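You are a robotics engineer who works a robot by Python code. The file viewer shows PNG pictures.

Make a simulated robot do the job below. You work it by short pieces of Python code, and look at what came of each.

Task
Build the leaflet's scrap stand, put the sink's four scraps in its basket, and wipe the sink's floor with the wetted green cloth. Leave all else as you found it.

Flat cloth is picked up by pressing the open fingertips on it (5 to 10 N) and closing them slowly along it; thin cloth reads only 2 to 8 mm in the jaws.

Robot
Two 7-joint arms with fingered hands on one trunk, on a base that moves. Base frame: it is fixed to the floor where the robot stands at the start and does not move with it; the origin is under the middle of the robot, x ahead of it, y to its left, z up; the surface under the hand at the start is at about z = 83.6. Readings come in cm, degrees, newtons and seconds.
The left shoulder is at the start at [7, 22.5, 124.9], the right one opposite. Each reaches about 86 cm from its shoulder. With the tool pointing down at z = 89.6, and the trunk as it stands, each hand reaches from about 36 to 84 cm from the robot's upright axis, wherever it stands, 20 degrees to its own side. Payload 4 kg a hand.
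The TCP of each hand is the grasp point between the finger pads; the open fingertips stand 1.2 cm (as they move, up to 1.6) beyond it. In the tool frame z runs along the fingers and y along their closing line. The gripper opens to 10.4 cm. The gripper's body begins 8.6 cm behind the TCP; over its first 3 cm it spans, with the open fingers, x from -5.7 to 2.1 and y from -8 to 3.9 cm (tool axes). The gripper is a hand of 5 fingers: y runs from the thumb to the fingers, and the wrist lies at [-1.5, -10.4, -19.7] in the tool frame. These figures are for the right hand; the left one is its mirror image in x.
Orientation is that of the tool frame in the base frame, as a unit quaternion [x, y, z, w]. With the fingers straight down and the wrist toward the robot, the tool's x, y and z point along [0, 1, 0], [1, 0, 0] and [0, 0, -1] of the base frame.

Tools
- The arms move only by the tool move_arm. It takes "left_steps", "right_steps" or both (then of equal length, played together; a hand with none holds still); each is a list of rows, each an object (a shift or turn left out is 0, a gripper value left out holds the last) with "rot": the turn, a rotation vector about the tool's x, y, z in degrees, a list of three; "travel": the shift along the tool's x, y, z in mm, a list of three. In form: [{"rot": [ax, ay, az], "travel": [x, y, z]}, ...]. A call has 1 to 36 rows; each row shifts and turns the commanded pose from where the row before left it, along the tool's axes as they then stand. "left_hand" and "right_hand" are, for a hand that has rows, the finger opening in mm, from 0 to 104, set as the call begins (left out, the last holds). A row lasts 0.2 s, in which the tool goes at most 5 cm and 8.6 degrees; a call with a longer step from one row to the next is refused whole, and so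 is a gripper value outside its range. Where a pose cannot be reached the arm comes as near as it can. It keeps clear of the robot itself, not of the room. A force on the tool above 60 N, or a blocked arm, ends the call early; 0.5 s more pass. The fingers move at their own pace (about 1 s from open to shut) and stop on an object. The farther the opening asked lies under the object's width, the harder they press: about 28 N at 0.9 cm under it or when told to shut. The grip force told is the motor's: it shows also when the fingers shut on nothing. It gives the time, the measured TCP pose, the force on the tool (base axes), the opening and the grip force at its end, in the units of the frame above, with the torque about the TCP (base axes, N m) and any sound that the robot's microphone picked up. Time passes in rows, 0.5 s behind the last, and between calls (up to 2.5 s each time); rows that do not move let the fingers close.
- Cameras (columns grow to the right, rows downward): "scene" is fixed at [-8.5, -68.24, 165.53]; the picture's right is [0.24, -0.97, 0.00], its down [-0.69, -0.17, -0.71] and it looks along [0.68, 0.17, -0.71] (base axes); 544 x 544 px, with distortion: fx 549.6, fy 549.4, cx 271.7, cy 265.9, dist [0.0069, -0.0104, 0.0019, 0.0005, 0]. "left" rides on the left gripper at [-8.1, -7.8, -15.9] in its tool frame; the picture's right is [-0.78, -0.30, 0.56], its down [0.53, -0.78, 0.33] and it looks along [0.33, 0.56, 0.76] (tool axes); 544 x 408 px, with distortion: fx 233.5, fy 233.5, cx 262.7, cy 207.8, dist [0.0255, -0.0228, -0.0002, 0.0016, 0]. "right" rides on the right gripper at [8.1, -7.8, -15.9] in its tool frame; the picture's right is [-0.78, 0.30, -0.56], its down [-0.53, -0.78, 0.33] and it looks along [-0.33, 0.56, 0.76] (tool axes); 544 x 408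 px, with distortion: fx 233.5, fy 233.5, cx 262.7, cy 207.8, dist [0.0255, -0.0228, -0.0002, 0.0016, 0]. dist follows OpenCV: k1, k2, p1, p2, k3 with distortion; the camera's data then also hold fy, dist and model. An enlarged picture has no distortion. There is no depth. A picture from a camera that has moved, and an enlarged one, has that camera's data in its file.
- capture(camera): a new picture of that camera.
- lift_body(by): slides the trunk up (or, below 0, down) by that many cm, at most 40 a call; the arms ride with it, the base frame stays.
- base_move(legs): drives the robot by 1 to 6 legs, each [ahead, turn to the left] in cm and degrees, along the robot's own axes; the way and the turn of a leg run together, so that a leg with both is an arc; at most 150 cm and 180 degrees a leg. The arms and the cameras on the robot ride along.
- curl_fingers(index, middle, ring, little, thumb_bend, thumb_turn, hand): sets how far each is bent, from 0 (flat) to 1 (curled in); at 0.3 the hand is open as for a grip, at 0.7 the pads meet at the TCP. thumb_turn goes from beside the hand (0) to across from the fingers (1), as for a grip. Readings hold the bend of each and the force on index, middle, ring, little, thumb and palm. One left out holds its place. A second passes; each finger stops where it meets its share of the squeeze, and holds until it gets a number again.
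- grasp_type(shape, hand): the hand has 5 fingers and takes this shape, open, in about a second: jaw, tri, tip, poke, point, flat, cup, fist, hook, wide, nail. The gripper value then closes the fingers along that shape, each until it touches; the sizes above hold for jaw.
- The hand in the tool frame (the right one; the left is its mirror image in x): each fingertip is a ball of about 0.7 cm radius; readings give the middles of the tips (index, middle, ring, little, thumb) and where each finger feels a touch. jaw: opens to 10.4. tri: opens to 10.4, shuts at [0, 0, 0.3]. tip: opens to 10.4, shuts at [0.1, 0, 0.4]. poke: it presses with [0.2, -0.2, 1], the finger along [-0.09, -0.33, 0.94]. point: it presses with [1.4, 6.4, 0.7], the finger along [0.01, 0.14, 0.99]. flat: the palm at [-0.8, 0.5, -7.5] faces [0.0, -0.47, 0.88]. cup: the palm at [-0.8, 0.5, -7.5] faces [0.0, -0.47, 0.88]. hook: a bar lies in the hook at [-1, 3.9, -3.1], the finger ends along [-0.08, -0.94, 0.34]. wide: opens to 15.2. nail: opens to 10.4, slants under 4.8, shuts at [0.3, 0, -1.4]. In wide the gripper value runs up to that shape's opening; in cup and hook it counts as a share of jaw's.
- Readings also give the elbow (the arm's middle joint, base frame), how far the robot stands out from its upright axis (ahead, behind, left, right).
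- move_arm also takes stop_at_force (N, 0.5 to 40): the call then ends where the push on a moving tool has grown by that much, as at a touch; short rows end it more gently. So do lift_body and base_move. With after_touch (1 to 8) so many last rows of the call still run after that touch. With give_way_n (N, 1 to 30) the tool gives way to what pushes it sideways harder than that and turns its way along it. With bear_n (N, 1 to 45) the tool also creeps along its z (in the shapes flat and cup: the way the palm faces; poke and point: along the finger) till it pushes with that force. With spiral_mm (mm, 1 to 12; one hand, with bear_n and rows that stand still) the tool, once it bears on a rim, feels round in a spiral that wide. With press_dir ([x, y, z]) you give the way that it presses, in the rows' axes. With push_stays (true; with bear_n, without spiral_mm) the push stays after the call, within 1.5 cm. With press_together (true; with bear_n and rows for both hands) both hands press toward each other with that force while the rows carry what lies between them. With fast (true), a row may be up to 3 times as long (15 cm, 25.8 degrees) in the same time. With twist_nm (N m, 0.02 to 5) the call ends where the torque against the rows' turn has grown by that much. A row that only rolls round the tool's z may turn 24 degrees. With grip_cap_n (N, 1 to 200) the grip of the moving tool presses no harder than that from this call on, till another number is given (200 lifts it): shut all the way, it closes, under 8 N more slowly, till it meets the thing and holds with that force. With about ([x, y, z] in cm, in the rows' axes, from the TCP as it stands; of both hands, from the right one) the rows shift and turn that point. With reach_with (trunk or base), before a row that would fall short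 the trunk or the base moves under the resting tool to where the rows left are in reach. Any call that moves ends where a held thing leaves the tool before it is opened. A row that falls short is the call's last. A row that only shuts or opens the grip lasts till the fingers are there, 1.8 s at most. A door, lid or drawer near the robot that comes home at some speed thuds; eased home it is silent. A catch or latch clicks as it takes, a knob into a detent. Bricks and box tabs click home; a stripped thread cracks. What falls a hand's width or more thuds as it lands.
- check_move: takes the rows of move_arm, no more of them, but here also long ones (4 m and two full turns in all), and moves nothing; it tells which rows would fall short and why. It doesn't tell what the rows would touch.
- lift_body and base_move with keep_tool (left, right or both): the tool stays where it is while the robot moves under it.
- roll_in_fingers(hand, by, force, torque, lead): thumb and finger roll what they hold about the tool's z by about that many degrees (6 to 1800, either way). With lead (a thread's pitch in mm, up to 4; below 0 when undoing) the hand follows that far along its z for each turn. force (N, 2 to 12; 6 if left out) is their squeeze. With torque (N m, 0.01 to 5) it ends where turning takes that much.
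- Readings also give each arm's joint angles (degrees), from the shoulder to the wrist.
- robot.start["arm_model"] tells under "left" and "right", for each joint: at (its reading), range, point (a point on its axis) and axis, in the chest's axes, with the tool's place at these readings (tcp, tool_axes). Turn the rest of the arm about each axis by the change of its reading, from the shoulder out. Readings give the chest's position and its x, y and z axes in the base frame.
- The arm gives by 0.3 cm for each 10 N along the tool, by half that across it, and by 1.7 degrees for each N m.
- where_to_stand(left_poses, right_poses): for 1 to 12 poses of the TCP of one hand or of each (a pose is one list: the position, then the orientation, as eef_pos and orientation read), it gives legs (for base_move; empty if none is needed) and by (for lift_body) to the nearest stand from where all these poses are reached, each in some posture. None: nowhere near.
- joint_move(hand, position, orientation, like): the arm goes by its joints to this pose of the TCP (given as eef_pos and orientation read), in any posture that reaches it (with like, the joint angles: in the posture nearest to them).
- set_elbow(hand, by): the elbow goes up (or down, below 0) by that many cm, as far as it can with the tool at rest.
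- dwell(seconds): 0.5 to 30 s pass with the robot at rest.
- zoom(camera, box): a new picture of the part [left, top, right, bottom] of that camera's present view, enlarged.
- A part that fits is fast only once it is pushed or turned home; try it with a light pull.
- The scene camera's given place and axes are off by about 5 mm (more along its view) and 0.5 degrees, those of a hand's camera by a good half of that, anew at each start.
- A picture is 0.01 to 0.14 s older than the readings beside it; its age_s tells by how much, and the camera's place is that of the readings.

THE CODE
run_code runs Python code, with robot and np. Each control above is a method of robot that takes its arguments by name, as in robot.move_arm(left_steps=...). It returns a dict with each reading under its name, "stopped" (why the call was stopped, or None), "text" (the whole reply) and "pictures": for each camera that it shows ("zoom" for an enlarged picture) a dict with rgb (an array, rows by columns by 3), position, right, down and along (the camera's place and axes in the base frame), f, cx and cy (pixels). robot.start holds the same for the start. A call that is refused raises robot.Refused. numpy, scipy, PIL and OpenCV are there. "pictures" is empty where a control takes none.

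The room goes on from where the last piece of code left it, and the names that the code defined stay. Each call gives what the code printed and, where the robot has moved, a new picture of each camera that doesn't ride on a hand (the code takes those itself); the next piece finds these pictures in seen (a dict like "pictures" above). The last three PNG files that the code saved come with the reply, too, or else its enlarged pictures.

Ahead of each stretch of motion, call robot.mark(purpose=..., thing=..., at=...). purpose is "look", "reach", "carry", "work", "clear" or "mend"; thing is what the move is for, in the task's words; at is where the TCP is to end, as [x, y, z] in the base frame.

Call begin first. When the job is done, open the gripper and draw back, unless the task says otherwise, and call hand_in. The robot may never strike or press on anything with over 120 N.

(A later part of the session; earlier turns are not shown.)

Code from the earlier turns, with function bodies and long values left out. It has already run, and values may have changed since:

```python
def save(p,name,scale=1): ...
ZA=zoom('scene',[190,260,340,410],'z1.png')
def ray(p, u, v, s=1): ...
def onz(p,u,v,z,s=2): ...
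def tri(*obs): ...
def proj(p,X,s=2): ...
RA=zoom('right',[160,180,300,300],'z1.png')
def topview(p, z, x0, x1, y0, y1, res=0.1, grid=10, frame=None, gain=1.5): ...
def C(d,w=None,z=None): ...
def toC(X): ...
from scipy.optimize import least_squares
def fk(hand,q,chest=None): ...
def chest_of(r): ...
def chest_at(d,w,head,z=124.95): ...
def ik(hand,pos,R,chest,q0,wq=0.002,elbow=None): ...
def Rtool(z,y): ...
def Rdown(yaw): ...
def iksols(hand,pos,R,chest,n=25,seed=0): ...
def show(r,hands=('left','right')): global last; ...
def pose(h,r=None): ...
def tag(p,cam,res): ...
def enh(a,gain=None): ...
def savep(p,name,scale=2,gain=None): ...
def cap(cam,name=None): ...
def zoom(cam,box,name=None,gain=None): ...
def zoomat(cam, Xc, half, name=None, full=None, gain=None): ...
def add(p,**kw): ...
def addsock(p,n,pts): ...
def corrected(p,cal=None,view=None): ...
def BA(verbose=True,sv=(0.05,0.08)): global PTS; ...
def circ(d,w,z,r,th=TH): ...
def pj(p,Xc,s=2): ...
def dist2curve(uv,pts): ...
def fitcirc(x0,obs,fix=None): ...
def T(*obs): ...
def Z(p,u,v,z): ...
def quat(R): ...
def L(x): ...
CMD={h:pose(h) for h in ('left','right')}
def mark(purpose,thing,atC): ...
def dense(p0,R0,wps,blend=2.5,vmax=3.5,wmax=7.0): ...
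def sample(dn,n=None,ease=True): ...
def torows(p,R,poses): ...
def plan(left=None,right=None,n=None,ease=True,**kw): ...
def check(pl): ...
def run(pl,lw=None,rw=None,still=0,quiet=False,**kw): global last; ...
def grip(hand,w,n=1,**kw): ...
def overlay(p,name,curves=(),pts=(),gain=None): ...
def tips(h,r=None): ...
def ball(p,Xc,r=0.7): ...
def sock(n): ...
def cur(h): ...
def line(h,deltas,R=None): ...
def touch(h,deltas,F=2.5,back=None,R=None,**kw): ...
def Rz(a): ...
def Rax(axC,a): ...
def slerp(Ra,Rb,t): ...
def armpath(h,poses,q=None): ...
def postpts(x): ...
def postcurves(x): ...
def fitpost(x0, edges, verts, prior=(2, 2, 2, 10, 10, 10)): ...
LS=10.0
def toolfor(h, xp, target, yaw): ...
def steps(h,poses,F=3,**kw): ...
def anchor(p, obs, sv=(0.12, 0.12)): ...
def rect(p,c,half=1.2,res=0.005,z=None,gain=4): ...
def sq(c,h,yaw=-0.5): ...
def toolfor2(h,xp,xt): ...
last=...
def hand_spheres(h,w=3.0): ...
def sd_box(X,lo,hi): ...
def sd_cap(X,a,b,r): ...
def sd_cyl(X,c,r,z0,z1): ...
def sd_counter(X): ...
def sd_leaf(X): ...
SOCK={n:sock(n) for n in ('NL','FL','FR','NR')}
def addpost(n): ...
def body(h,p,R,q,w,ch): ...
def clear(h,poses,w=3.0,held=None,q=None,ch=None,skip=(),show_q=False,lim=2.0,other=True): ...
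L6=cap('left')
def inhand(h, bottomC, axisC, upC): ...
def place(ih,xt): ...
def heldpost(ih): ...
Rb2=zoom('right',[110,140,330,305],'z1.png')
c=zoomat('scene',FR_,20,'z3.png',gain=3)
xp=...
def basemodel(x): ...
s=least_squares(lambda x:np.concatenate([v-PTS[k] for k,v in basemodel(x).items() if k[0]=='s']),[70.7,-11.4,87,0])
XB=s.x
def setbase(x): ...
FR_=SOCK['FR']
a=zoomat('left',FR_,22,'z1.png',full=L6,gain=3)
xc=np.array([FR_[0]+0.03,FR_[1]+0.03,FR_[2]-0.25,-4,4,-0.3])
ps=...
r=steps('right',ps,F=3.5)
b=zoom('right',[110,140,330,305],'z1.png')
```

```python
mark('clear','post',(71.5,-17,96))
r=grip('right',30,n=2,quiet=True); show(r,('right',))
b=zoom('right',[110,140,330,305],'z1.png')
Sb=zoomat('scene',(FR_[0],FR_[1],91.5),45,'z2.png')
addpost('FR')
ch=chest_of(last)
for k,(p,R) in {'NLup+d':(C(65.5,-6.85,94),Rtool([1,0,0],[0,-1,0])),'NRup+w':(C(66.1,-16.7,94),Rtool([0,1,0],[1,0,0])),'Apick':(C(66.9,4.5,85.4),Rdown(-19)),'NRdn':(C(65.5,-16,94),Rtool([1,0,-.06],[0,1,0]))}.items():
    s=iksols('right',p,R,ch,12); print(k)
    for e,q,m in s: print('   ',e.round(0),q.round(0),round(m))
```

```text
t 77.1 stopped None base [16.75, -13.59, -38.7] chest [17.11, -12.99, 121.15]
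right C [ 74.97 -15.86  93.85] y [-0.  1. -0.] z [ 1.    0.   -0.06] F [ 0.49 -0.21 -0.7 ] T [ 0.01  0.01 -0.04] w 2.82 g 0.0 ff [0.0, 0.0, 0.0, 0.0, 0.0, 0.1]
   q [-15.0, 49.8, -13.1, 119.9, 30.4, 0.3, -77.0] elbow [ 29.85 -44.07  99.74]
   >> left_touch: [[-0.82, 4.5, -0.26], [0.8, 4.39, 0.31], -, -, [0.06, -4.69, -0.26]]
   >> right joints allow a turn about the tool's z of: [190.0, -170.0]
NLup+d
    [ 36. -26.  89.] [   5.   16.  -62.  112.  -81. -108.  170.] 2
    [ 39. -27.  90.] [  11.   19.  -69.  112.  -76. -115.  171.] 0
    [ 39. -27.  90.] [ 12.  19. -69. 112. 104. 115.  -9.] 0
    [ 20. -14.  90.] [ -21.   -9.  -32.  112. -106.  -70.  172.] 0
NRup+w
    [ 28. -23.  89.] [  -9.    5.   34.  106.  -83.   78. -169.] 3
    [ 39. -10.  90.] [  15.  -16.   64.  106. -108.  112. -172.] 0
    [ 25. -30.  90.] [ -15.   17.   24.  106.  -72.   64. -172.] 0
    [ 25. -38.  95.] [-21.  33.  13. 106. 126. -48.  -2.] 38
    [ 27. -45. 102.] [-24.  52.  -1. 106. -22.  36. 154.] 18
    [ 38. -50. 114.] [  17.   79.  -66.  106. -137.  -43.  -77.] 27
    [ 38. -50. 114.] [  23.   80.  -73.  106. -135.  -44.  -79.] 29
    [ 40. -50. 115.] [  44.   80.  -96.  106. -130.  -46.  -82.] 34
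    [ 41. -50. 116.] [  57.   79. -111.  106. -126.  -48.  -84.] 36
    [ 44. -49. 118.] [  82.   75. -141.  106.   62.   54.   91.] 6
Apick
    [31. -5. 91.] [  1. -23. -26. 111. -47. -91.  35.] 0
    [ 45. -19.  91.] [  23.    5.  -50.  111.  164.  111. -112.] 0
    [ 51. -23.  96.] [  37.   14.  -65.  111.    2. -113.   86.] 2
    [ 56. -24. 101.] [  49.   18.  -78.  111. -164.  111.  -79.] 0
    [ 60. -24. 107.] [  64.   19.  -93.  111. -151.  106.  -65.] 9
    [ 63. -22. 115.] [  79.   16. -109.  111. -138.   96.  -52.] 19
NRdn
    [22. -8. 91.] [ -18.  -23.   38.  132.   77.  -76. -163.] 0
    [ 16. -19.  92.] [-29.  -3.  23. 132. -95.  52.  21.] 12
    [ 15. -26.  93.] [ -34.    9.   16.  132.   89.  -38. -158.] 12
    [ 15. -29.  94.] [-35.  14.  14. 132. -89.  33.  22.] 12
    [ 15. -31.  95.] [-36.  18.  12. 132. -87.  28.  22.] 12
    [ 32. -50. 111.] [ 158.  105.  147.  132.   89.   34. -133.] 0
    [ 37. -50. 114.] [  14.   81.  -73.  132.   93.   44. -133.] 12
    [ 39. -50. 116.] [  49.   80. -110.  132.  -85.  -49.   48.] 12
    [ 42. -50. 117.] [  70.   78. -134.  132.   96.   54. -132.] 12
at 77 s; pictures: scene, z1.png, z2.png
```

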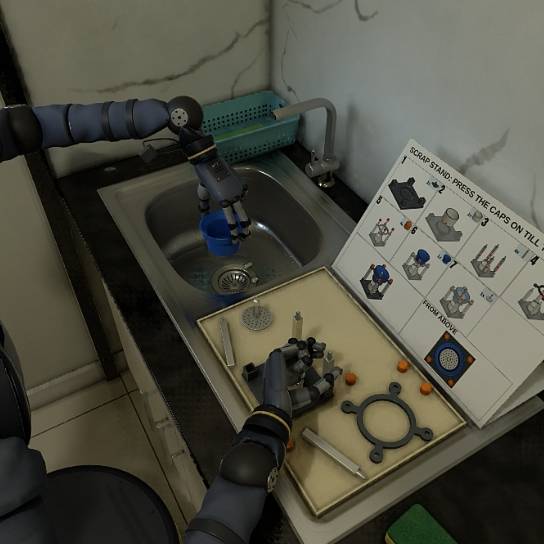

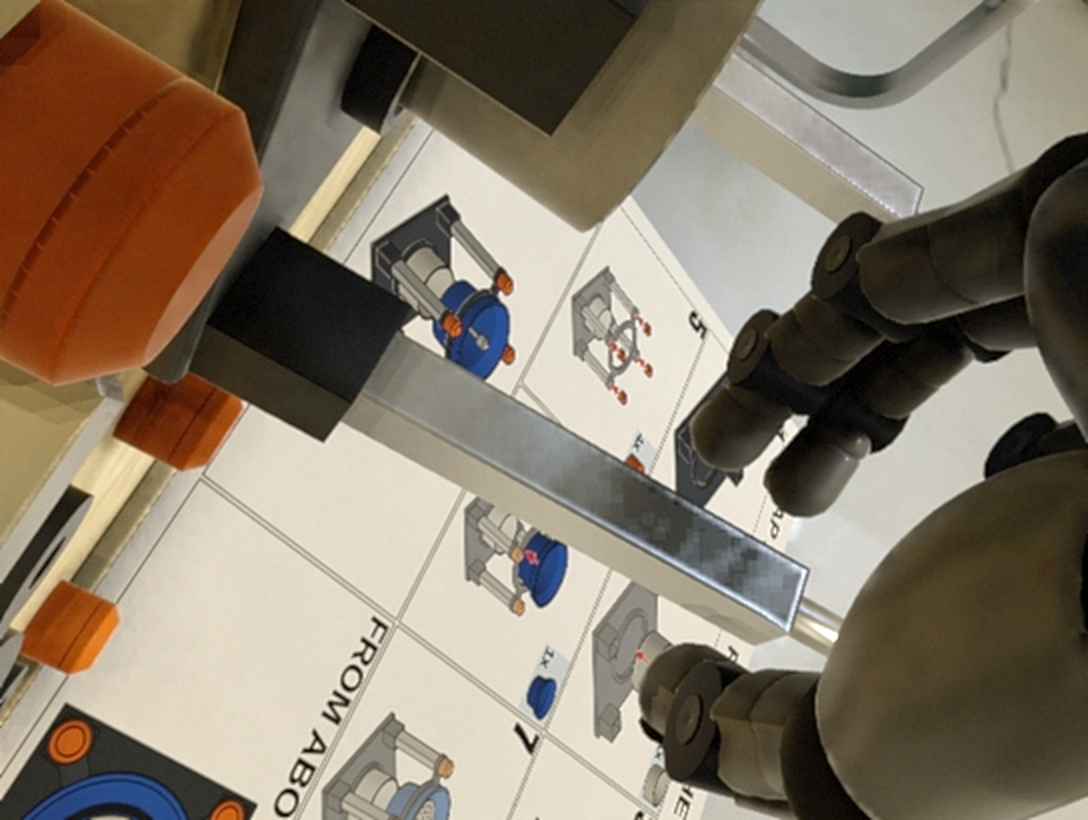

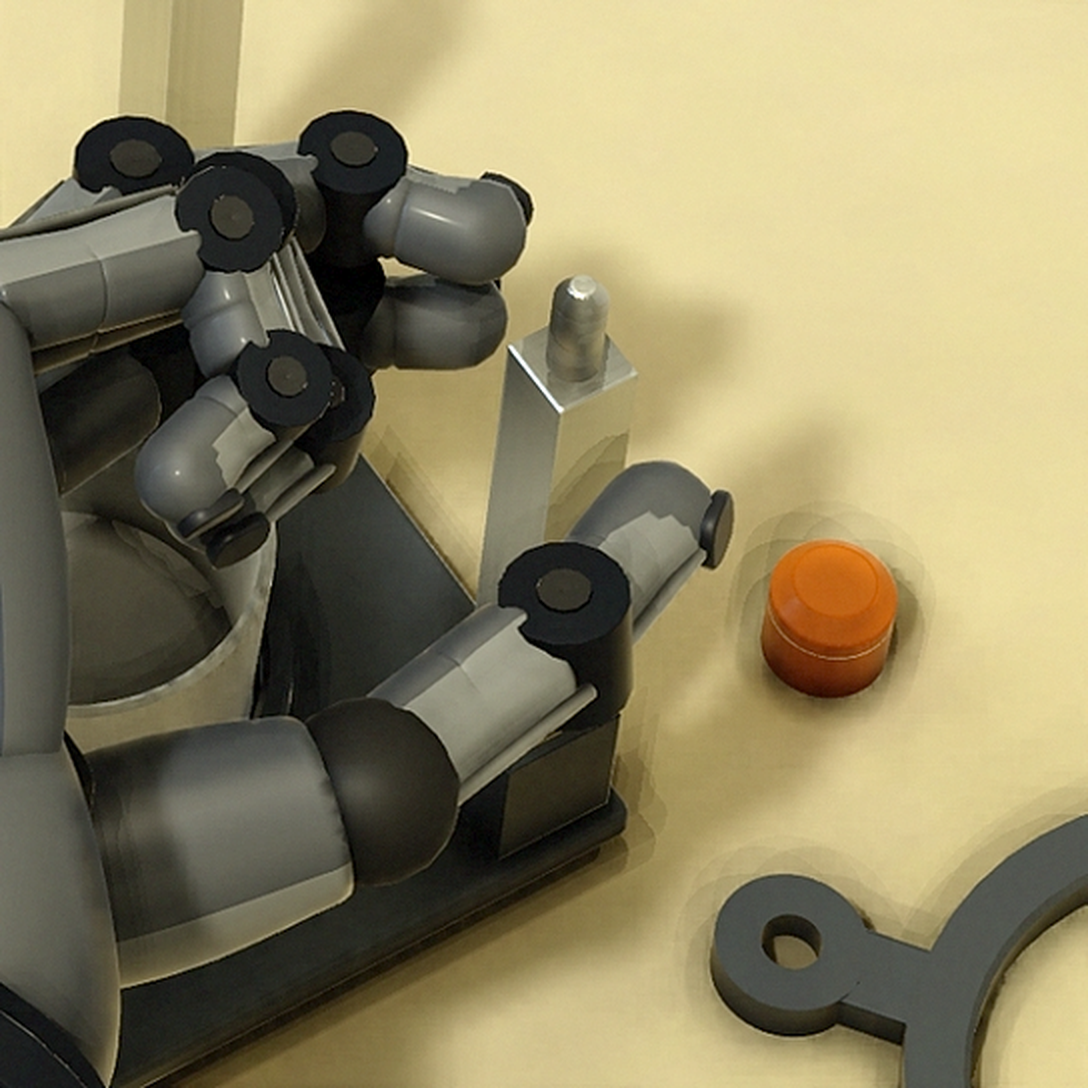

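```python
print('FR shoulder',Z(Sb,510,345,94.88),Z(Sb,561,411,94.88),Z(Sb,637,375,94.88))
aD=PTS['Dsf']-PTS['Dbf']; aD[2]=0; aD/=np.linalg.norm(aD); nD=np.array([aD[1],-aD[0],0]); print(aD,nD)
ds=PTS['Dsf']+0.6*nD; ds[2]=84.7; db=ds-10*aD; gD=ds-2.1*aD; yawD=np.degrees(np.arctan2(aD[0],-aD[1])); print(ds,db,gD,yawD)
RD_=Rtool(np.array([0,0,-1])*np.cos(np.radians(3))-aD*np.sin(np.radians(3)),-nD)
R0_=CMD['right'][1]
pl=plan(right=[((72,-16.5,95.5),R0_),((70,-21,98),slerp(R0_,RD_,0.35)),((gD[0],gD[1],93),RD_),((gD[0],gD[1],87.8),RD_)]); check(pl)
clear('right',pl['right'],2.8,show_q=3,lim=2.5)
```

```text
FR shoulder [ 74.74 -15.57  94.88] [ 74.73 -16.74  94.88] [ 75.88 -16.78  94.88]
[ 0.33 -0.94  0.  ] [-0.94 -0.33  0.  ]
[ 71.79 -29.79  84.7 ] [ 68.49 -20.35  84.7 ] [ 71.09 -27.81  84.7 ] 19.26196755549417
every row is in reach
right fingertips at the last pose, as now bent (base frame): [[33.0, -70.0, 87.5], [32.2, -71.5, 87.4], [28.8, -72.1, 93.3], [28.1, -73.1, 94.0], [28.5, -68.9, 87.6]]
0 [ 74.  -16.1  94.4] [-18.  51. -11. 122.  31.   1. -77.] 0.0 0.0 elb [ 29. -44. 100.]
3 [ 71.2 -18.4  96.5] [-27.  43.   4. 133.  34. -16. -69.] 0.0 0.0 elb [ 24. -42.  99.]
6 [ 70.1 -20.8  97.8] [-24.  35.  13. 140.  35. -40. -53.] 0.0 0.0 elb [ 24. -39.  96.]
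9 [ 70.3 -22.8  96.7] [-15.  33.  15. 139.  36. -59. -37.] 0.0 0.0 elb [ 28. -37.  94.]
12 [ 70.6 -24.8  95.2] [ -6.  33.  16. 134.  40. -75. -22.] 0.0 0.0 elb [ 32. -37.  94.]
15 [ 70.9 -26.8  93.7] [  1.  34.  17. 125.  45. -87. -10.] 0.0 0.0 elb [ 35. -37.  94.]
18 [ 71.1 -27.8  88.7] [  0.  31.  17. 117.  45. -86.  -8.] 0.0 0.0 elb [ 35. -36.  93.]
19 [ 71.1 -27.8  87.8] [ -0.  31.  17. 116.  45. -85.  -9.] 0.0 0.0 elb [ 35. -36.  93.]
clearances<2.5: {('counter', 'cam'): (0.6, 0), ('postFR', 'tip'): (0.6, 0), ('postFR', 'fing'): (2.1, 0), ('postFR', 'thumb'): (2.4, 0)}
at 77 s; pictures: scene
```

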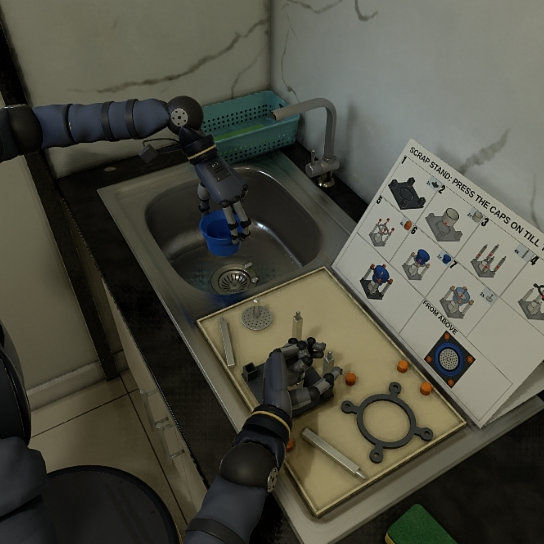

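```python
mark('reach','post',(gD[0],gD[1],85.4))
pl=plan(right=[((72,-16.8,95.8),R0_),((71.5,-23,97.5),slerp(R0_,RD_,0.35)),((gD[0],gD[1],92),RD_),((gD[0],gD[1],87.5),RD_)])
r=run(pl,rw=27)
R9=zoom('right',[130,150,350,330]); tp=tips('right')
up=np.array([0,0,.6])
overlay(R9,'z1.png',[ball(R9,tp[i]) for i in (0,1,4)]+[np.array([ds+up+.6*nD,db+up+.6*nD,db+up-.6*nD,ds+up-.6*nD])],[gD+up])
```

```text
t 81.6 stopped None base [16.75, -13.59, -38.7] chest [17.12, -13.01, 121.13]
right C [ 71.14 -27.64  87.35] y [ 0.94  0.33 -0.  ] z [-0.02  0.04 -1.  ] F [0.71 0.71 0.  ] T [-0.   -0.01 -0.03] w 2.78 g 0.0 ff [0.1, 0.0, 0.0, 0.0, 0.0, 0.0]
   q [-0.4, 30.6, 16.1, 116.1, 43.7, -84.1, -9.0] elbow [ 34.44 -35.88  92.88]
   >> left_touch: [[-0.79, 4.54, -0.39], [0.96, 4.35, 0.29], -, -, [0.02, -4.69, -0.35]]
   >> right joints allow a turn about the tool's z of: [120.0, -190.0]
   err [ 0.05  0.17 -0.15] [-0.46  0.12 -0.09] rows 20
at 82 s; pictures: scene, z1.png
```

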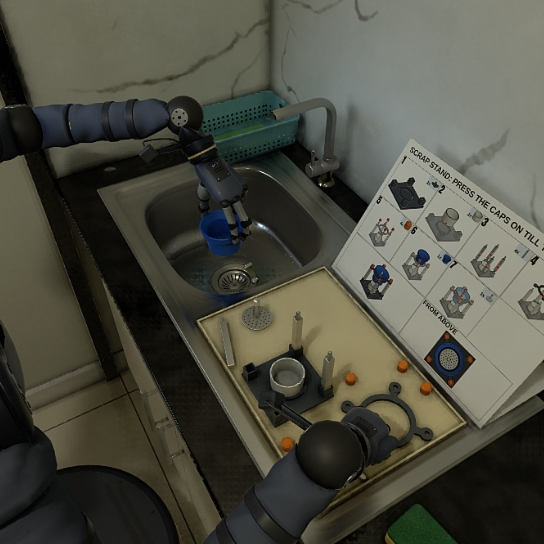

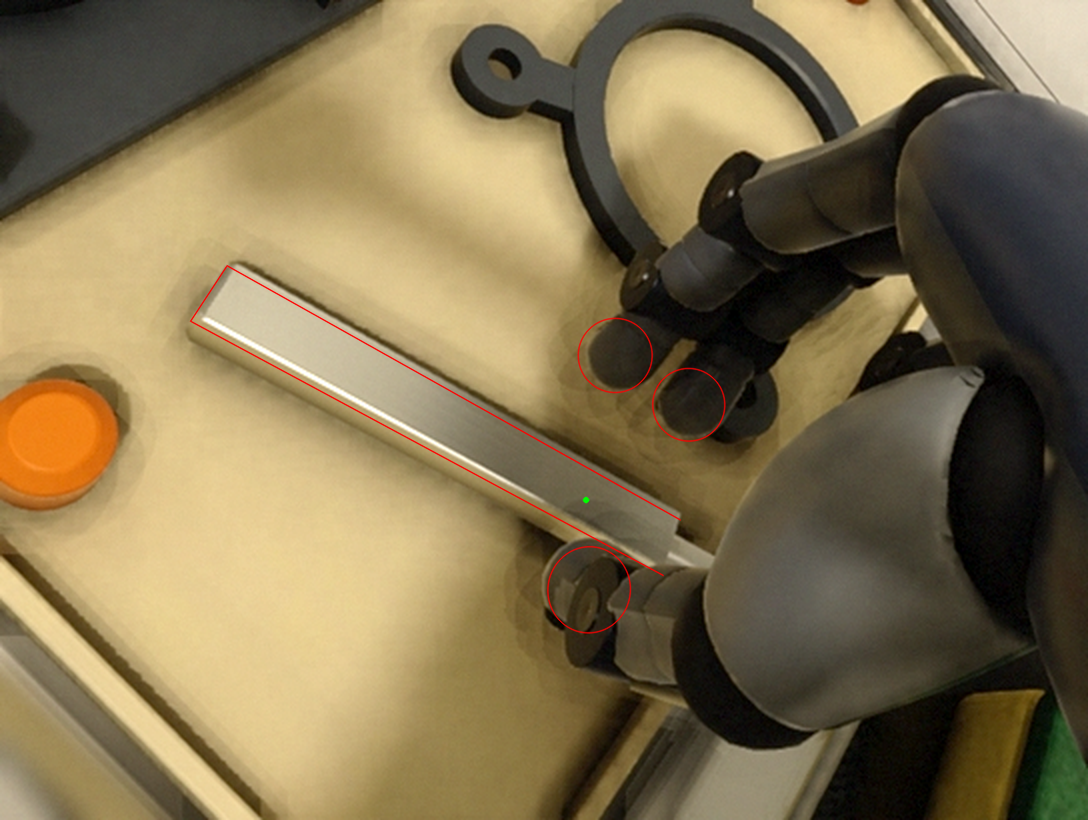

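```python
r=touch('right',[(0.08,0.03,-1.0),(0,0,-0.6),(0,0,-0.3),(0,0,-0.15),(0,0,-0.1),(0,0,-0.05)],F=2)
r=grip('right',0,n=4,grip_cap_n=8); print(r['right_fingertips'])
R9b=zoom('right',[130,150,350,330],'z1.png')
ih=inhand('right',db+[0.08,0.03,0],aD,(0,0,-1))
NL_=SOCK['NL']
pt,Rt=place(ih,np.array([NL_[0]-0.2,NL_[1]-0.2,87.9,-5,5,-0.5])); print(ih[0],pt,toC(Rt[:,1]),toC(Rt[:,2]))
R0_=CMD['right'][1]
pl=plan(right=[((gD[0],gD[1],90),R0_),((69,-23,97),slerp(R0_,Rt,0.3)),((67,-13,98.5),slerp(R0_,Rt,0.75)),(pt+[0,0,1.3],Rt),(pt,Rt)]); check(pl)
clear('right',pl['right'],0.7,held=heldpost(ih),show_q=3,lim=3)
```

```text
t 83.5 stopped None base [16.75, -13.59, -38.7] chest [17.11, -12.99, 121.13]
right C [ 71.13 -27.79  85.39] y [ 0.94  0.33 -0.  ] z [-0.02  0.04 -1.  ] F [-0.49 -0.07 -0.7 ] T [ 0.03 -0.01  0.01] w 2.78 g 0.0 ff [0.1, 0.0, 0.0, 0.0, 0.1, 0.0]
   q [-1.9, 29.6, 15.6, 114.2, 42.9, -81.0, -10.7] elbow [ 33.67 -35.56  92.53]
   >> left_touch: [[-0.74, 4.45, -0.39], [0.85, 4.44, 0.32], -, -, [0.14, -4.68, -0.19]]
   >> right joints allow a turn about the tool's z of: [120.0, -190.0]
   cmd [ 71.17 -27.78  85.3 ]
t 84.8 stopped None base [16.75, -13.59, -38.7] chest [17.11, -12.99, 121.13]
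right C [ 71.2 -27.8  85.4] y [ 0.94  0.33 -0.  ] z [-0.02  0.04 -1.  ] F [-0.99  0.14 -0.1 ] T [0.   0.   0.02] w 0.76 g 7.8 ff [2.4, 1.9, 0.0, 0.0, 4.4, 0.0]
   q [-1.7, 29.7, 15.5, 114.1, 42.9, -81.1, -10.6] elbow [ 33.79 -35.44  92.65]
   >> left_touch: [[-0.84, 4.53, -0.43], [0.79, 4.4, 0.34], -, -, [0.14, -4.65, -0.21]]
   >> right_touch: [[0.93, 0.53, 0.36], [-0.93, 0.58, 0.34], -, -, [-0.06, -0.71, 0.38]]
   >> right joints allow a turn about the tool's z of: [120.0, -190.0]
   err [ 0.03 -0.02  0.1 ] [-0.46  0.12 -0.09] rows 4
[[0.87, 1.06, 0.42], [-0.92, 1.23, 0.37], [-2.54, -0.74, -5.63], [-3.57, -0.81, -6.24], [-0.07, -1.15, 0.32]]
[7.86 0.   1.01] [66.08 -6.35 95.79] [ 0.    1.   -0.09] [ 0.99 -0.02 -0.14]
right hand would fall short: row 10, 11, 12, 13, 14, 15 (row 10: joint 4 at its end (1 is at the shoulder); short by 0.9 cm and 3.0 degrees; another posture of the arm reaches the last pose; with reach_with the robot looks for a place from which the rows are in reach)
right fingertips at the last pose, as now bent (base frame): [[43.2, -50.7, 94.7], [43.6, -50.6, 96.5], [38.4, -47.7, 99.0], [38.1, -47.4, 100.2], [41.7, -52.2, 95.8]]
0 [ 71.2 -27.8  86.3] [ -1.  30.  16. 115.  44. -82. -10.] 0.0 0.0 elb [ 34. -35.  93.]
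3 [ 70.3 -26.   92.6] [ -1.  33.  16. 126.  44. -85. -11.] 0.0 0.0 elb [ 34. -37.  94.]
6 [ 69.1 -23.1  96.7] [ -5.  35.  14. 138.  40. -80. -18.] 0.0 0.0 elb [ 33. -38.  94.]
9 [ 68.2 -19.1  97.6] [-10.  35.   7. 144.  30. -68. -29.] 0.4 0.6 elb [ 30. -38.  94.]
12 [ 67.4 -15.   98.2] [-17.  37.  -1. 144.  22. -49. -42.] 1.6 2.2 elb [ 27. -39.  95.]
15 [ 66.7 -10.6  98. ] [-20.  36. -11. 144.   8. -36. -54.] 0.8 1.4 elb [ 26. -38.  95.]
18 [66.1 -6.5 96.4] [-19.  36. -21. 141.  -1. -28. -63.] 0.0 0.0 elb [ 26. -38.  95.]
19 [66.1 -6.3 95.8] [-20.  36. -21. 140.  -2. -26. -64.] 0.0 0.0 elb [ 26. -38.  95.]
clearances<3: {('counter', 'tip'): (1.1, 0), ('counter', 'fing'): (2.6, 0), ('counter', 'thumb'): (2.8, 0), ('counter', 'held'): (0.9, 0), ('cup', 'held'): (2.6, 16), ('sockets', 'held'): (0.5, 19)}
at 85 s; pictures: scene, z1.png
```

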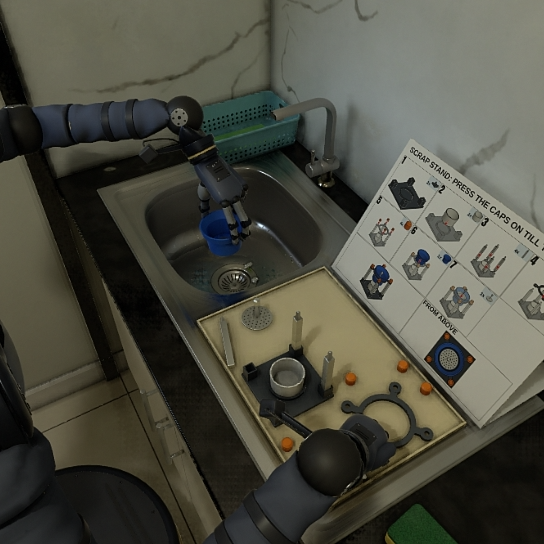

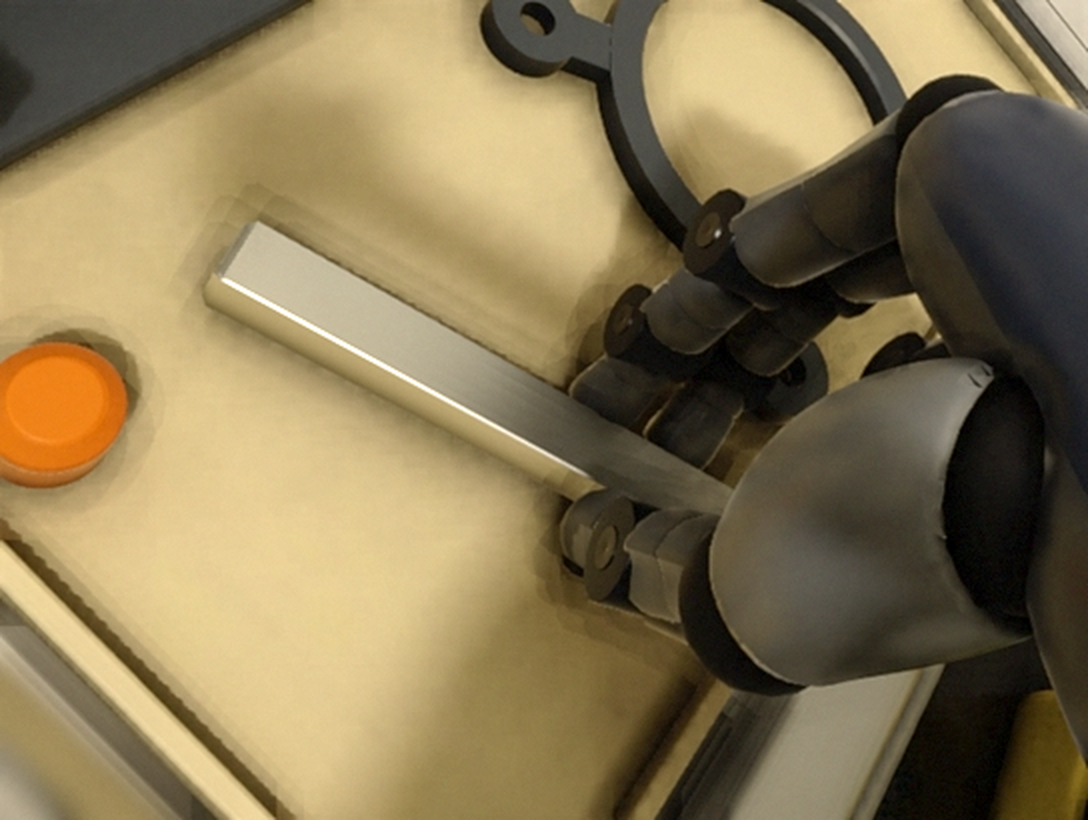

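```python
mark('carry','post',(65.8,-6.8,94))
r=robot.lift_body(by=6); show(r)
for h in CMD: CMD[h]=(CMD[h][0]+[0,0,6],CMD[h][1])
pl=plan(right=[((70.5,-24.5,96),slerp(R0_,Rt,0.3)),((67.5,-14,98),slerp(R0_,Rt,0.8)),(pt+[0,0,1.2],Rt),(pt,Rt)]); check(pl)
clear('right',pl['right'],0.7,held=heldpost(ih),show_q=3,lim=3)
```

```text
t 86.1 stopped None base [16.75, -13.59, -38.7] chest [17.16, -12.94, 127.0]
left C [75.95 22.01 98.92] y [ 0.26 -0.97  0.  ] z [ 0. -0. -1.] F [ 0.07 -0.64 -0.9 ] T [-0.01 -0.02  0.04] w 8.64 g 10.2 ff [6.2, 2.9, 0.1, 0.0, 8.7, 0.1]
   q [63.2, 38.6, -63.3, 84.2, 94.1, -69.1, -45.5] elbow [ 47.67  47.91 115.98]
right C [ 71.18 -27.73  91.33] y [ 0.94  0.33 -0.  ] z [-0.02  0.04 -1.  ] F [ 0.28  0.14 -0.4 ] T [0.01 0.01 0.  ] w 0.72 g 7.8 ff [3.7, 3.7, 0.1, 0.1, 7.4, 0.0]
   q [-1.6, 28.8, 15.9, 114.1, 42.4, -81.5, -11.3] elbow [ 33.71 -34.78  97.91]
   >> left_touch: [[-0.74, 4.51, -0.37], [0.79, 4.41, 0.34], -, -, [0.08, -4.71, -0.2]]
   >> right_touch: [[0.84, 0.61, 0.36], [-0.95, 0.65, 0.42], -, -, [-0.05, -0.64, 0.35]]
every row is in reach
right fingertips at the last pose, as now bent (base frame): [[43.2, -50.7, 94.7], [43.5, -50.8, 96.5], [37.9, -47.0, 99.2], [37.7, -46.8, 100.4], [41.7, -52.2, 95.8]]
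0 [ 71.1 -27.6  91.6] [ -2.  29.  16. 115.  43. -81. -13.] 0.0 0.0 elb [ 33. -35.  98.]
3 [ 70.7 -25.5  94.5] [ -8.  30.  14. 125.  39. -72. -22.] 0.0 0.0 elb [ 31. -36.  99.]
6 [ 69.9 -22.5  96.4] [-15.  30.  11. 133.  33. -61. -33.] 0.0 0.0 elb [ 27. -36.  99.]
9 [ 68.8 -18.6  97.1] [-22.  30.   4. 137.  24. -46. -45.] 0.0 0.0 elb [ 24. -36. 100.]
12 [ 67.7 -14.6  97.9] [-27.  33.  -4. 138.  16. -31. -57.] 0.0 0.0 elb [ 22. -37. 101.]
15 [66.4 -7.9 97.2] [-25.  32. -17. 133.   4. -19. -70.] 0.0 0.0 elb [ 23. -37. 100.]
17 [66.1 -6.3 95.8] [-24.  31. -20. 130.   1. -15. -73.] 0.0 0.0 elb [ 23. -36. 100.]
clearances<3: {('cup', 'held'): (1.9, 14), ('sockets', 'held'): (0.5, 17)}
at 86 s; pictures: scene
```

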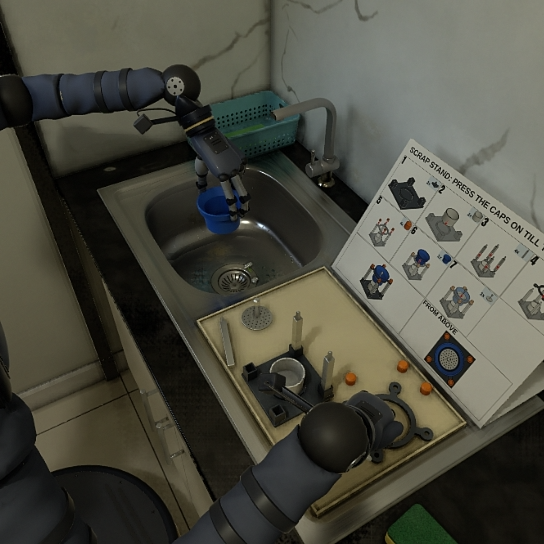

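```python
pl=plan(right=[((70.5,-24.5,96),slerp(R0_,Rt,0.3)),((67.2,-14,98.3),slerp(R0_,Rt,0.8)),(pt+[0,0,1.2],Rt),(pt-[0,0,0.2],Rt)])
r=run(pl,still=1); print(r['right_fingertips'])
L7=cap('left')
Rb=zoom('right',[110,140,330,305],'z1.png')
Sb=zoomat('scene',(NL_[0],NL_[1],91.5),45,'z2.png')
Lb=zoomat('left',(NL_[0],NL_[1],90.5),50,'z3.png',full=L7)
```

```text
t 90.3 stopped None base [16.75, -13.59, -38.7] chest [17.15, -12.92, 127.0]
right C [66.1  -6.21 95.62] y [ 0.01  1.   -0.09] z [ 0.99 -0.02 -0.14] F [-0.14  0.71 -0.2 ] T [0.01 0.05 0.  ] w 0.57 g 7.8 ff [4.1, 3.5, 0.0, 0.1, 7.4, 0.0]
   q [-23.6, 31.2, -21.2, 129.6, -2.2, -14.9, -69.6] elbow [ 22.9  -36.07 100.1 ]
   >> left_touch: [[-0.77, 4.45, -0.44], [0.74, 4.4, 0.36], -, -, [0.1, -4.57, -0.36]]
   >> right_touch: [[0.85, 0.55, 0.36], [-0.93, 0.68, 0.42], -, -, [0.07, -0.63, 0.35]]
   >> right joints allow a turn about the tool's z of: [130.0, -150.0]
   err [0.02 0.14 0.03] [-0.27  0.01 -0.13] rows 18
[[0.89, 0.99, 0.38], [-0.9, 1.1, 0.35], [-2.53, -0.47, -6.62], [-3.74, -0.51, -7.07], [-0.13, -1.15, 0.29]]
at 90 s; pictures: scene, z1.png, z2.png, z3.png
```

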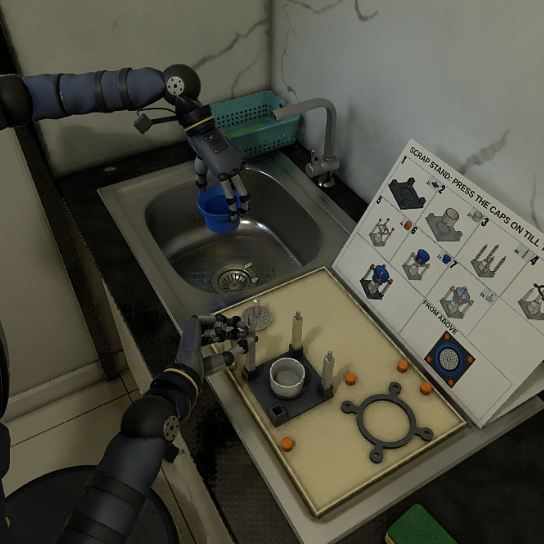

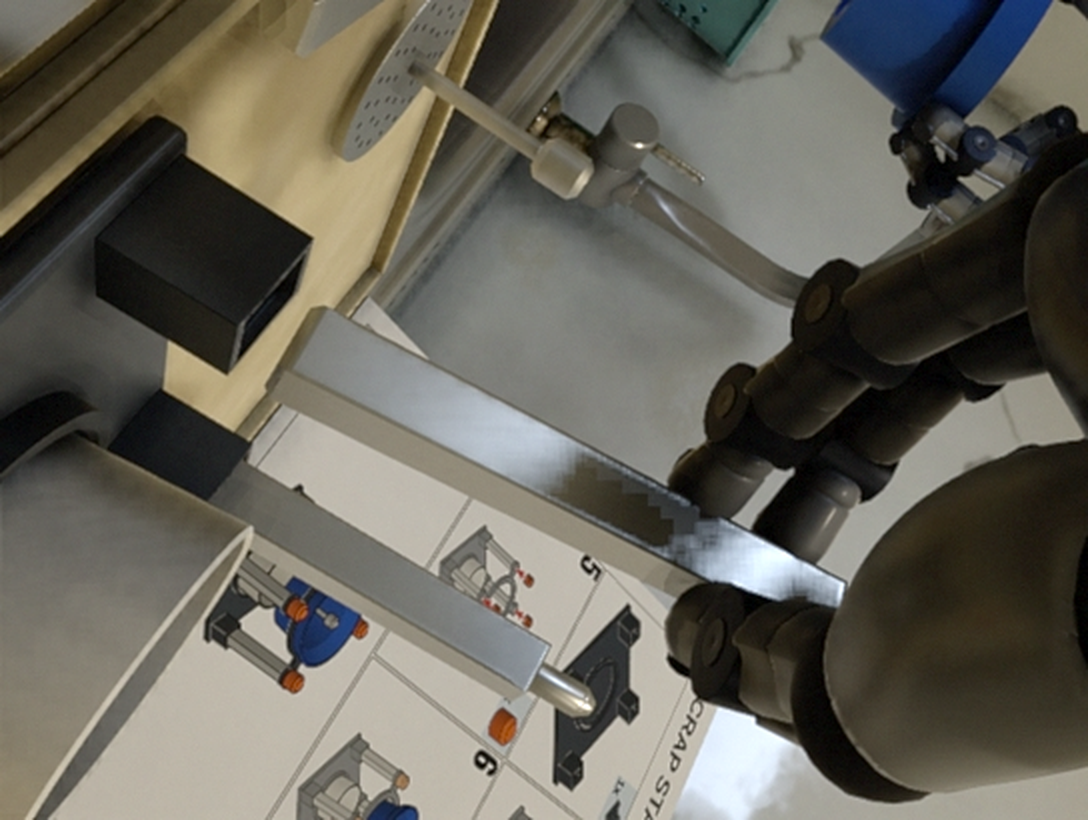

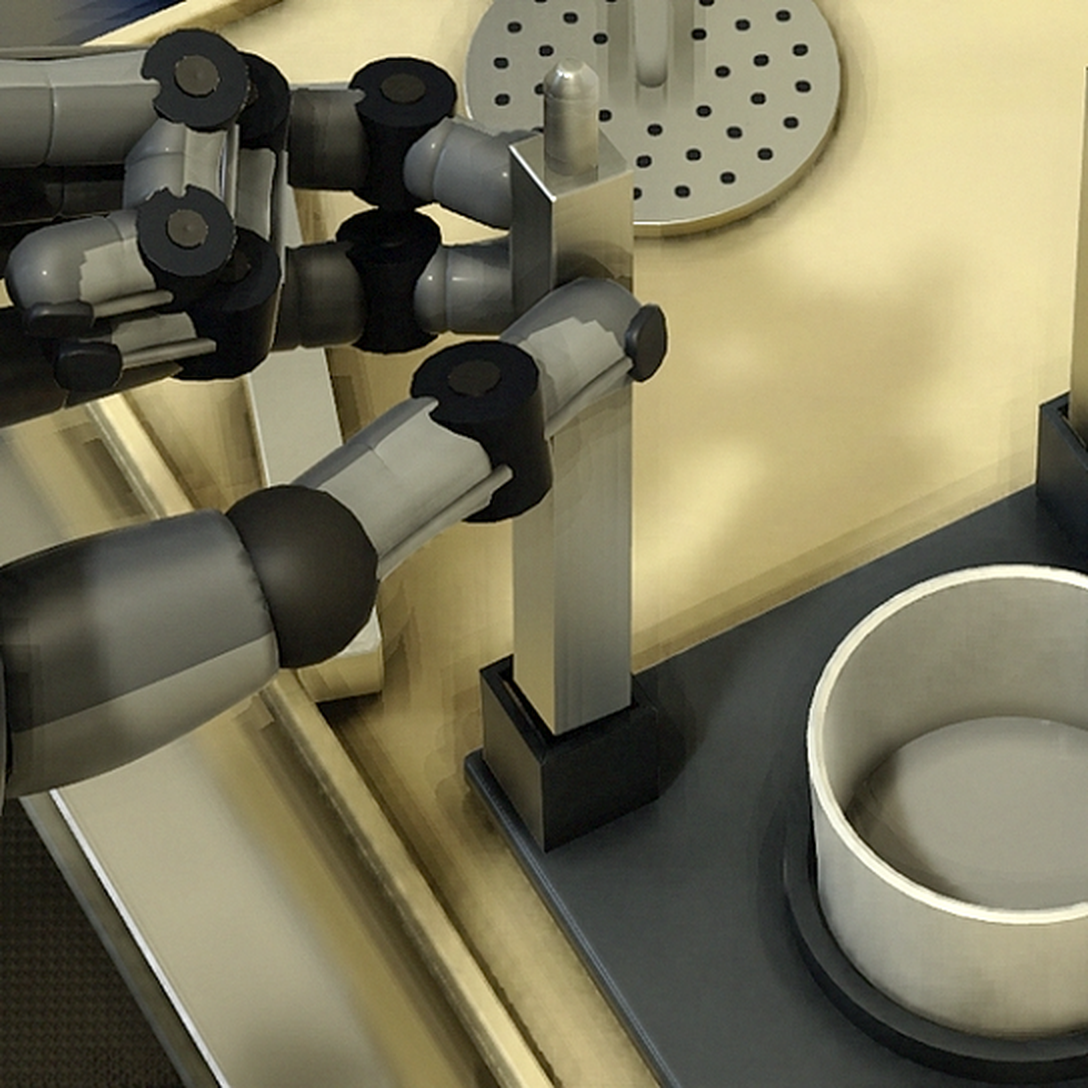

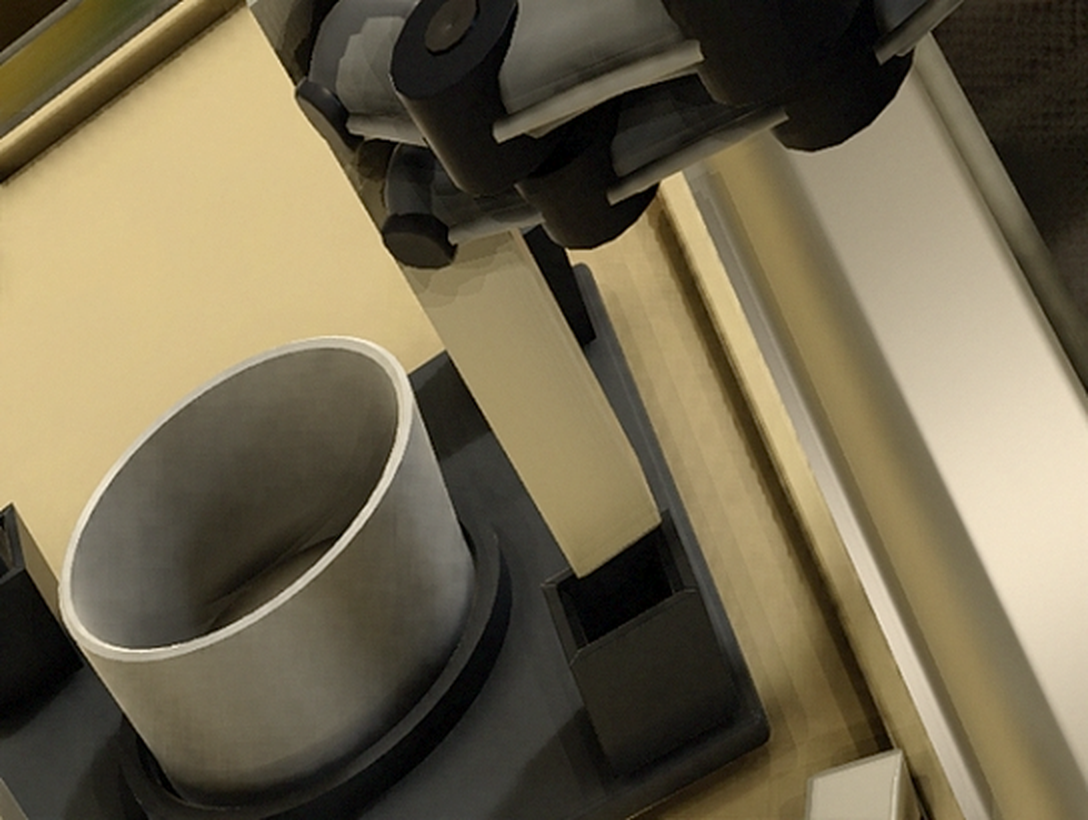

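```python
anchor(Rb,[('sNL1',(313,239)),('sNL4',(241,323)),('sNL3',(228,374)),('sFL1',(251,443))])
anchor(Lb,[('sNL1',(694,589)),('sNL2',(569,665)),('sNL3',(541,586)),('sNL4',(668,510)),('sFR4',(12,503))])
print(pj(Sb,[PTS['sNL1'],PTS['sNL4'],PTS['sNL3'],PTS['sFL1']]))
xp=fitpost([NL_[0]-.2,NL_[1]-.2,87.7,-5,5,-0.5],
 [(Rb,(-1,1),[(330,307),(500,399),(660,484)]),(Rb,(-1,-1),[(290,368),(480,468),(690,571)]),(Rb,(1,-1),[(272,398),(460,492),(665,594)]),
  (Sb,(-1,-1),[(555,730),(553,500)]),(Sb,(1,-1),[(631,700),(632,420)]),(Sb,(-1,1),[(514,670),(512,530)]),
  (Lb,(1,1),[(400,268),(490,425),(573,568)]),(Lb,(-1,1),[(512,240),(657,515)]),(Lb,(-1,-1),[(525,240),(632,448)])],
 [(Sb,(-.6,.6,LS),(510,146)),(Sb,(-.6,-.6,LS),(552,197)),(Sb,(.6,-.6,LS),(633,168)),(Rb,(-.6,-.6,.2),(288,367))])
print(xp[:3]-NL_)
```

```text
anchor right90.3 [-0.04 -0.01 -0.16 -0.02 -0.03  0.05] [ 1. -1. -2.  2.  0. -1.  2. -1.]
anchor left90.3 [-0.02  0.06 -0.04  0.03 -0.02 -0.02] [ 3.  1. -1.  0. -0. -1. -2. -0.  0.  0.]
[[ 482.02  669.93]
 [ 542.75  764.04]
 [ 656.06  709.69]
 [1040.93  406.03]]
post [65.98 -7.32 87.69 -7.61  5.52 -1.09] sd [0.01 0.02 0.03 0.2  0.15 0.6 ] res [ 0.  2.  1. -3.  0. -3. -0.  1.  1.  2.  1.  1.  1.  1.  0.  3.  1.  1.  0. -1.  2. -0. -2. -0. -1.  3. -0.  2.  2.  4.]
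[-0.21 -0.48  0.6 ]
at 90 s; pictures: none, as the robot has not moved
```

```python
def entry(S,sd,sw,deep,last_tilt=(0,1.8)):
    # low corner toward (sd,sw)
    seq=[(-0.2,0.25,6),(-0.12,0.12,6),(-0.04,0.02,6),(0.02,-0.06,5.7),(0.04,-0.16,5.2),(0.04,-0.3,4.3),(0.03,-0.45,3.3),(0.02,-0.65,2.2)]
    xs=[np.array([S[0]+o*sd,S[1]+o*sw,S[2]+dz,-t*sw,t*sd,-0.5]) for o,dz,t in seq]
    n=int(np.ceil((deep-0.65)/0.3))
    for i in range(1,n+1):
        f=min(1,i/2); xs.append(np.array([S[0],S[1],S[2]-0.65-(deep-0.65)*i/n,-2.2*sw*(1-f)+last_tilt[0]*f,2.2*sd*(1-f)+last_tilt[1]*f,-0.5]))
    return xs
ps=[toolfor2('right',xp,x) for x in entry(NL_,1,1,1.45)]
clear('right',ps[-1:],0.7,lim=2)
r=steps('right',ps,F=3.5); print(r['right_fingertips'])
b=zoom('right',[110,140,330,305],'z1.png')
```

```text
clearances<2: {('counter', 'cam'): (1.1, 0)}
t 92.8 stopped None base [16.75, -13.59, -38.7] chest [17.14, -12.89, 127.0]
right C [65.75 -6.97 93.5 ] y [0.   1.   0.04] z [ 1.   -0.   -0.07] F [-0.64 -0.07  0.1 ] T [ 0.    0.03 -0.01] w 0.63 g 7.8 ff [4.3, 3.8, 0.0, 0.1, 8.2, 0.0]
   q [-26.9, 28.7, -19.0, 121.5, -2.3, 2.6, -68.5] elbow [ 21.21 -35.38 100.5 ]
   >> left_touch: [[-0.85, 4.42, -0.4], [0.75, 4.36, 0.28], -, -, [0.07, -4.71, -0.34]]
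   >> right_touch: [[0.88, 0.52, 0.44], [-0.92, 0.61, 0.29], -, -, [0.03, -0.67, 0.21]]
   >> right joints allow a turn about the tool's z of: [140.0, -170.0]
   cmd [65.77 -6.93 93.59]
[[0.89, 0.99, 0.38], [-0.92, 1.07, 0.28], [-2.53, -0.47, -6.62], [-3.74, -0.51, -7.07], [-0.04, -1.21, 0.27]]
at 93 s; pictures: scene, z1.png
```

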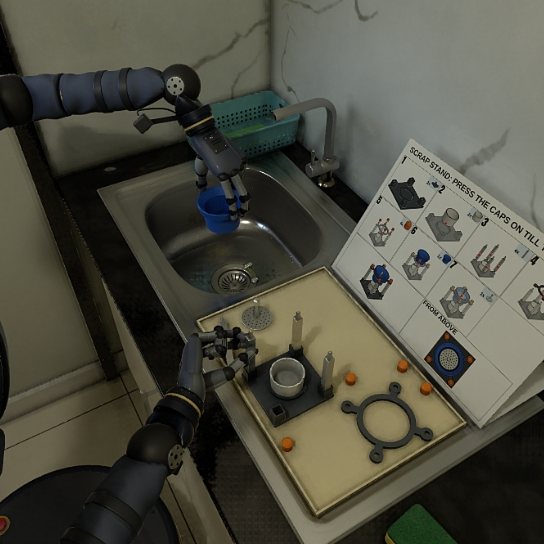

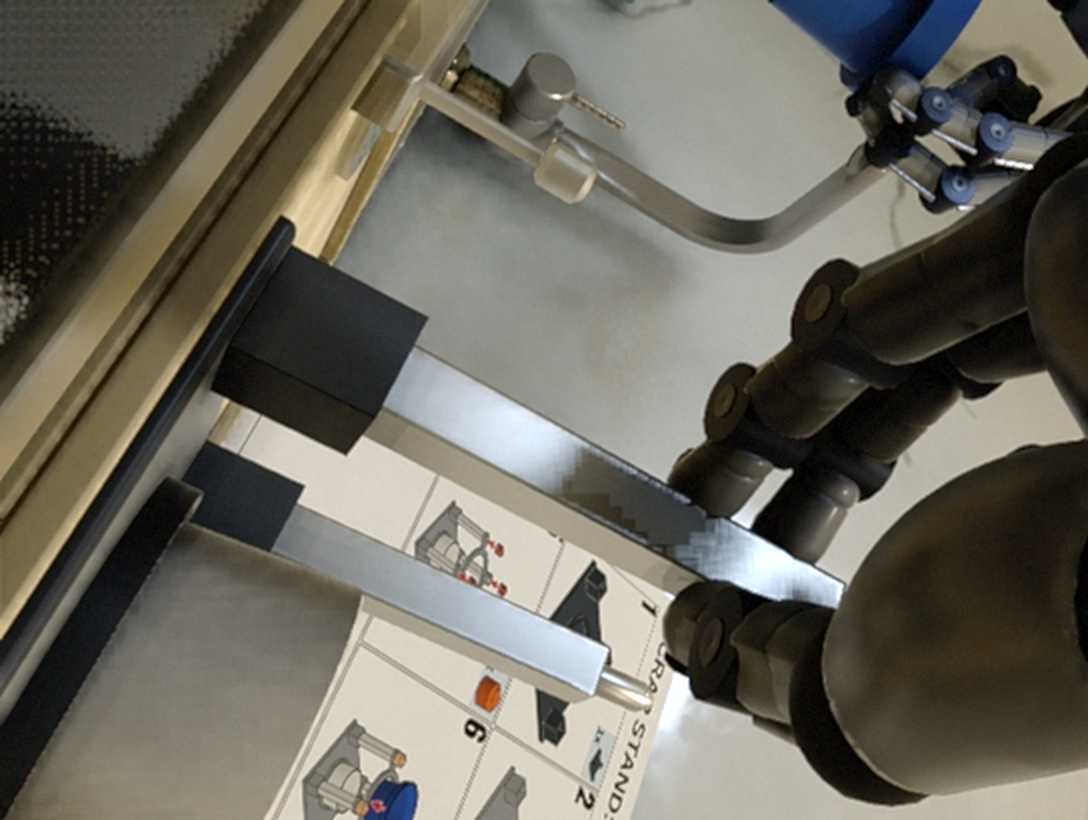

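```python
mark('clear','post',(62.5,-6,95.5))
r=grip('right',30,n=1,quiet=True); addpost('NL')
zt=85.3
as_=(PTS['A1']+PTS['A2'])/2; ab=(Z(RA,311,651,zt)+Z(RA,358,651,zt)+Z(ZA,277,768,zt)+Z(ZA,322,758,zt))/4
aA=as_-ab; aA[2]=0; print(as_,ab,np.linalg.norm(aA)); aA/=np.linalg.norm(aA); as_[2]=84.7; ab=as_-10*aA; gA=as_-1.7*aA; yawA=np.degrees(np.arctan2(-aA[0],aA[1])); print(gA,yawA)
RA_=Rdown(yawA); R0_=CMD['right'][1]
pl=plan(right=[((62.7,-6,95.5),R0_),((63.5,1,96),slerp(R0_,RA_,0.4)),((gA[0],gA[1],92),RA_),((gA[0],gA[1],87.5),RA_)]); check(pl)
clear('right',pl['right']+[(C(gA[0],gA[1],85.35),RA_)],2.8,show_q=3,lim=2.5)
```

```text
[67.42  5.91 85.31] [64.22 -3.56 85.3 ] 9.999115149980614
[66.87  4.3  84.7 ] -18.646178947452594
every row is in reach
right fingertips at the last pose, as now bent (base frame): [[52.2, -45.9, 87.0], [50.6, -46.7, 87.0], [47.9, -44.8, 93.0], [46.9, -45.1, 93.6], [49.4, -42.2, 87.1]]
0 [64.9 -6.7 94.1] [-28.  29. -19. 124.  -2.   2. -68.] 0.0 0.0 elb [ 20. -35. 100.]
3 [62.9 -4.  95.6] [-34.  12. -19. 129.  -5.  -6. -70.] 0.0 0.0 elb [ 15. -27.  99.]
6 [63.2 -1.2 95.8] [-38. -12. -20. 129. -10. -12. -71.] 0.0 0.0 elb [ 12. -13. 100.]
9 [63.7  1.2 95.8] [-36. -23. -27. 127. -51. -23. -28.] 0.0 0.1 elb [ 13.  -7. 102.]
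12 [64.6  2.1 94.7] [-26. -23. -31. 123. -63. -45.  -2.] 0.0 0.0 elb [17. -6. 99.]
15 [65.5  2.9 93.7] [-15. -23. -32. 119. -60. -67.  13.] 0.0 0.0 elb [23. -5. 98.]
18 [66.4  3.8 92.6] [ -4. -23. -29. 115. -52. -84.  26.] 0.0 0.0 elb [29. -5. 97.]
21 [66.9  4.3 88.3] [ -2. -22. -25. 109. -46. -86.  37.] 0.0 0.0 elb [30. -6. 97.]
23 [66.9  4.3 85.4] [ -3. -20. -24. 106. -45. -82.  40.] 0.0 0.0 elb [30. -7. 96.]
clearances<2.5: {('counter', 'cam'): (2.1, 0), ('postNL', 'tip'): (0.5, 0), ('postNL', 'fing'): (2.2, 0), ('postNL', 'thumb'): (2.3, 0), ('sieve', 'fing'): (1.7, 23), ('counter', 'tip'): (0.1, 23), ('counter', 'fing'): (1.7, 23), ('counter', 'thumb'): (1.8, 23)}
at 94 s; pictures: scene
```

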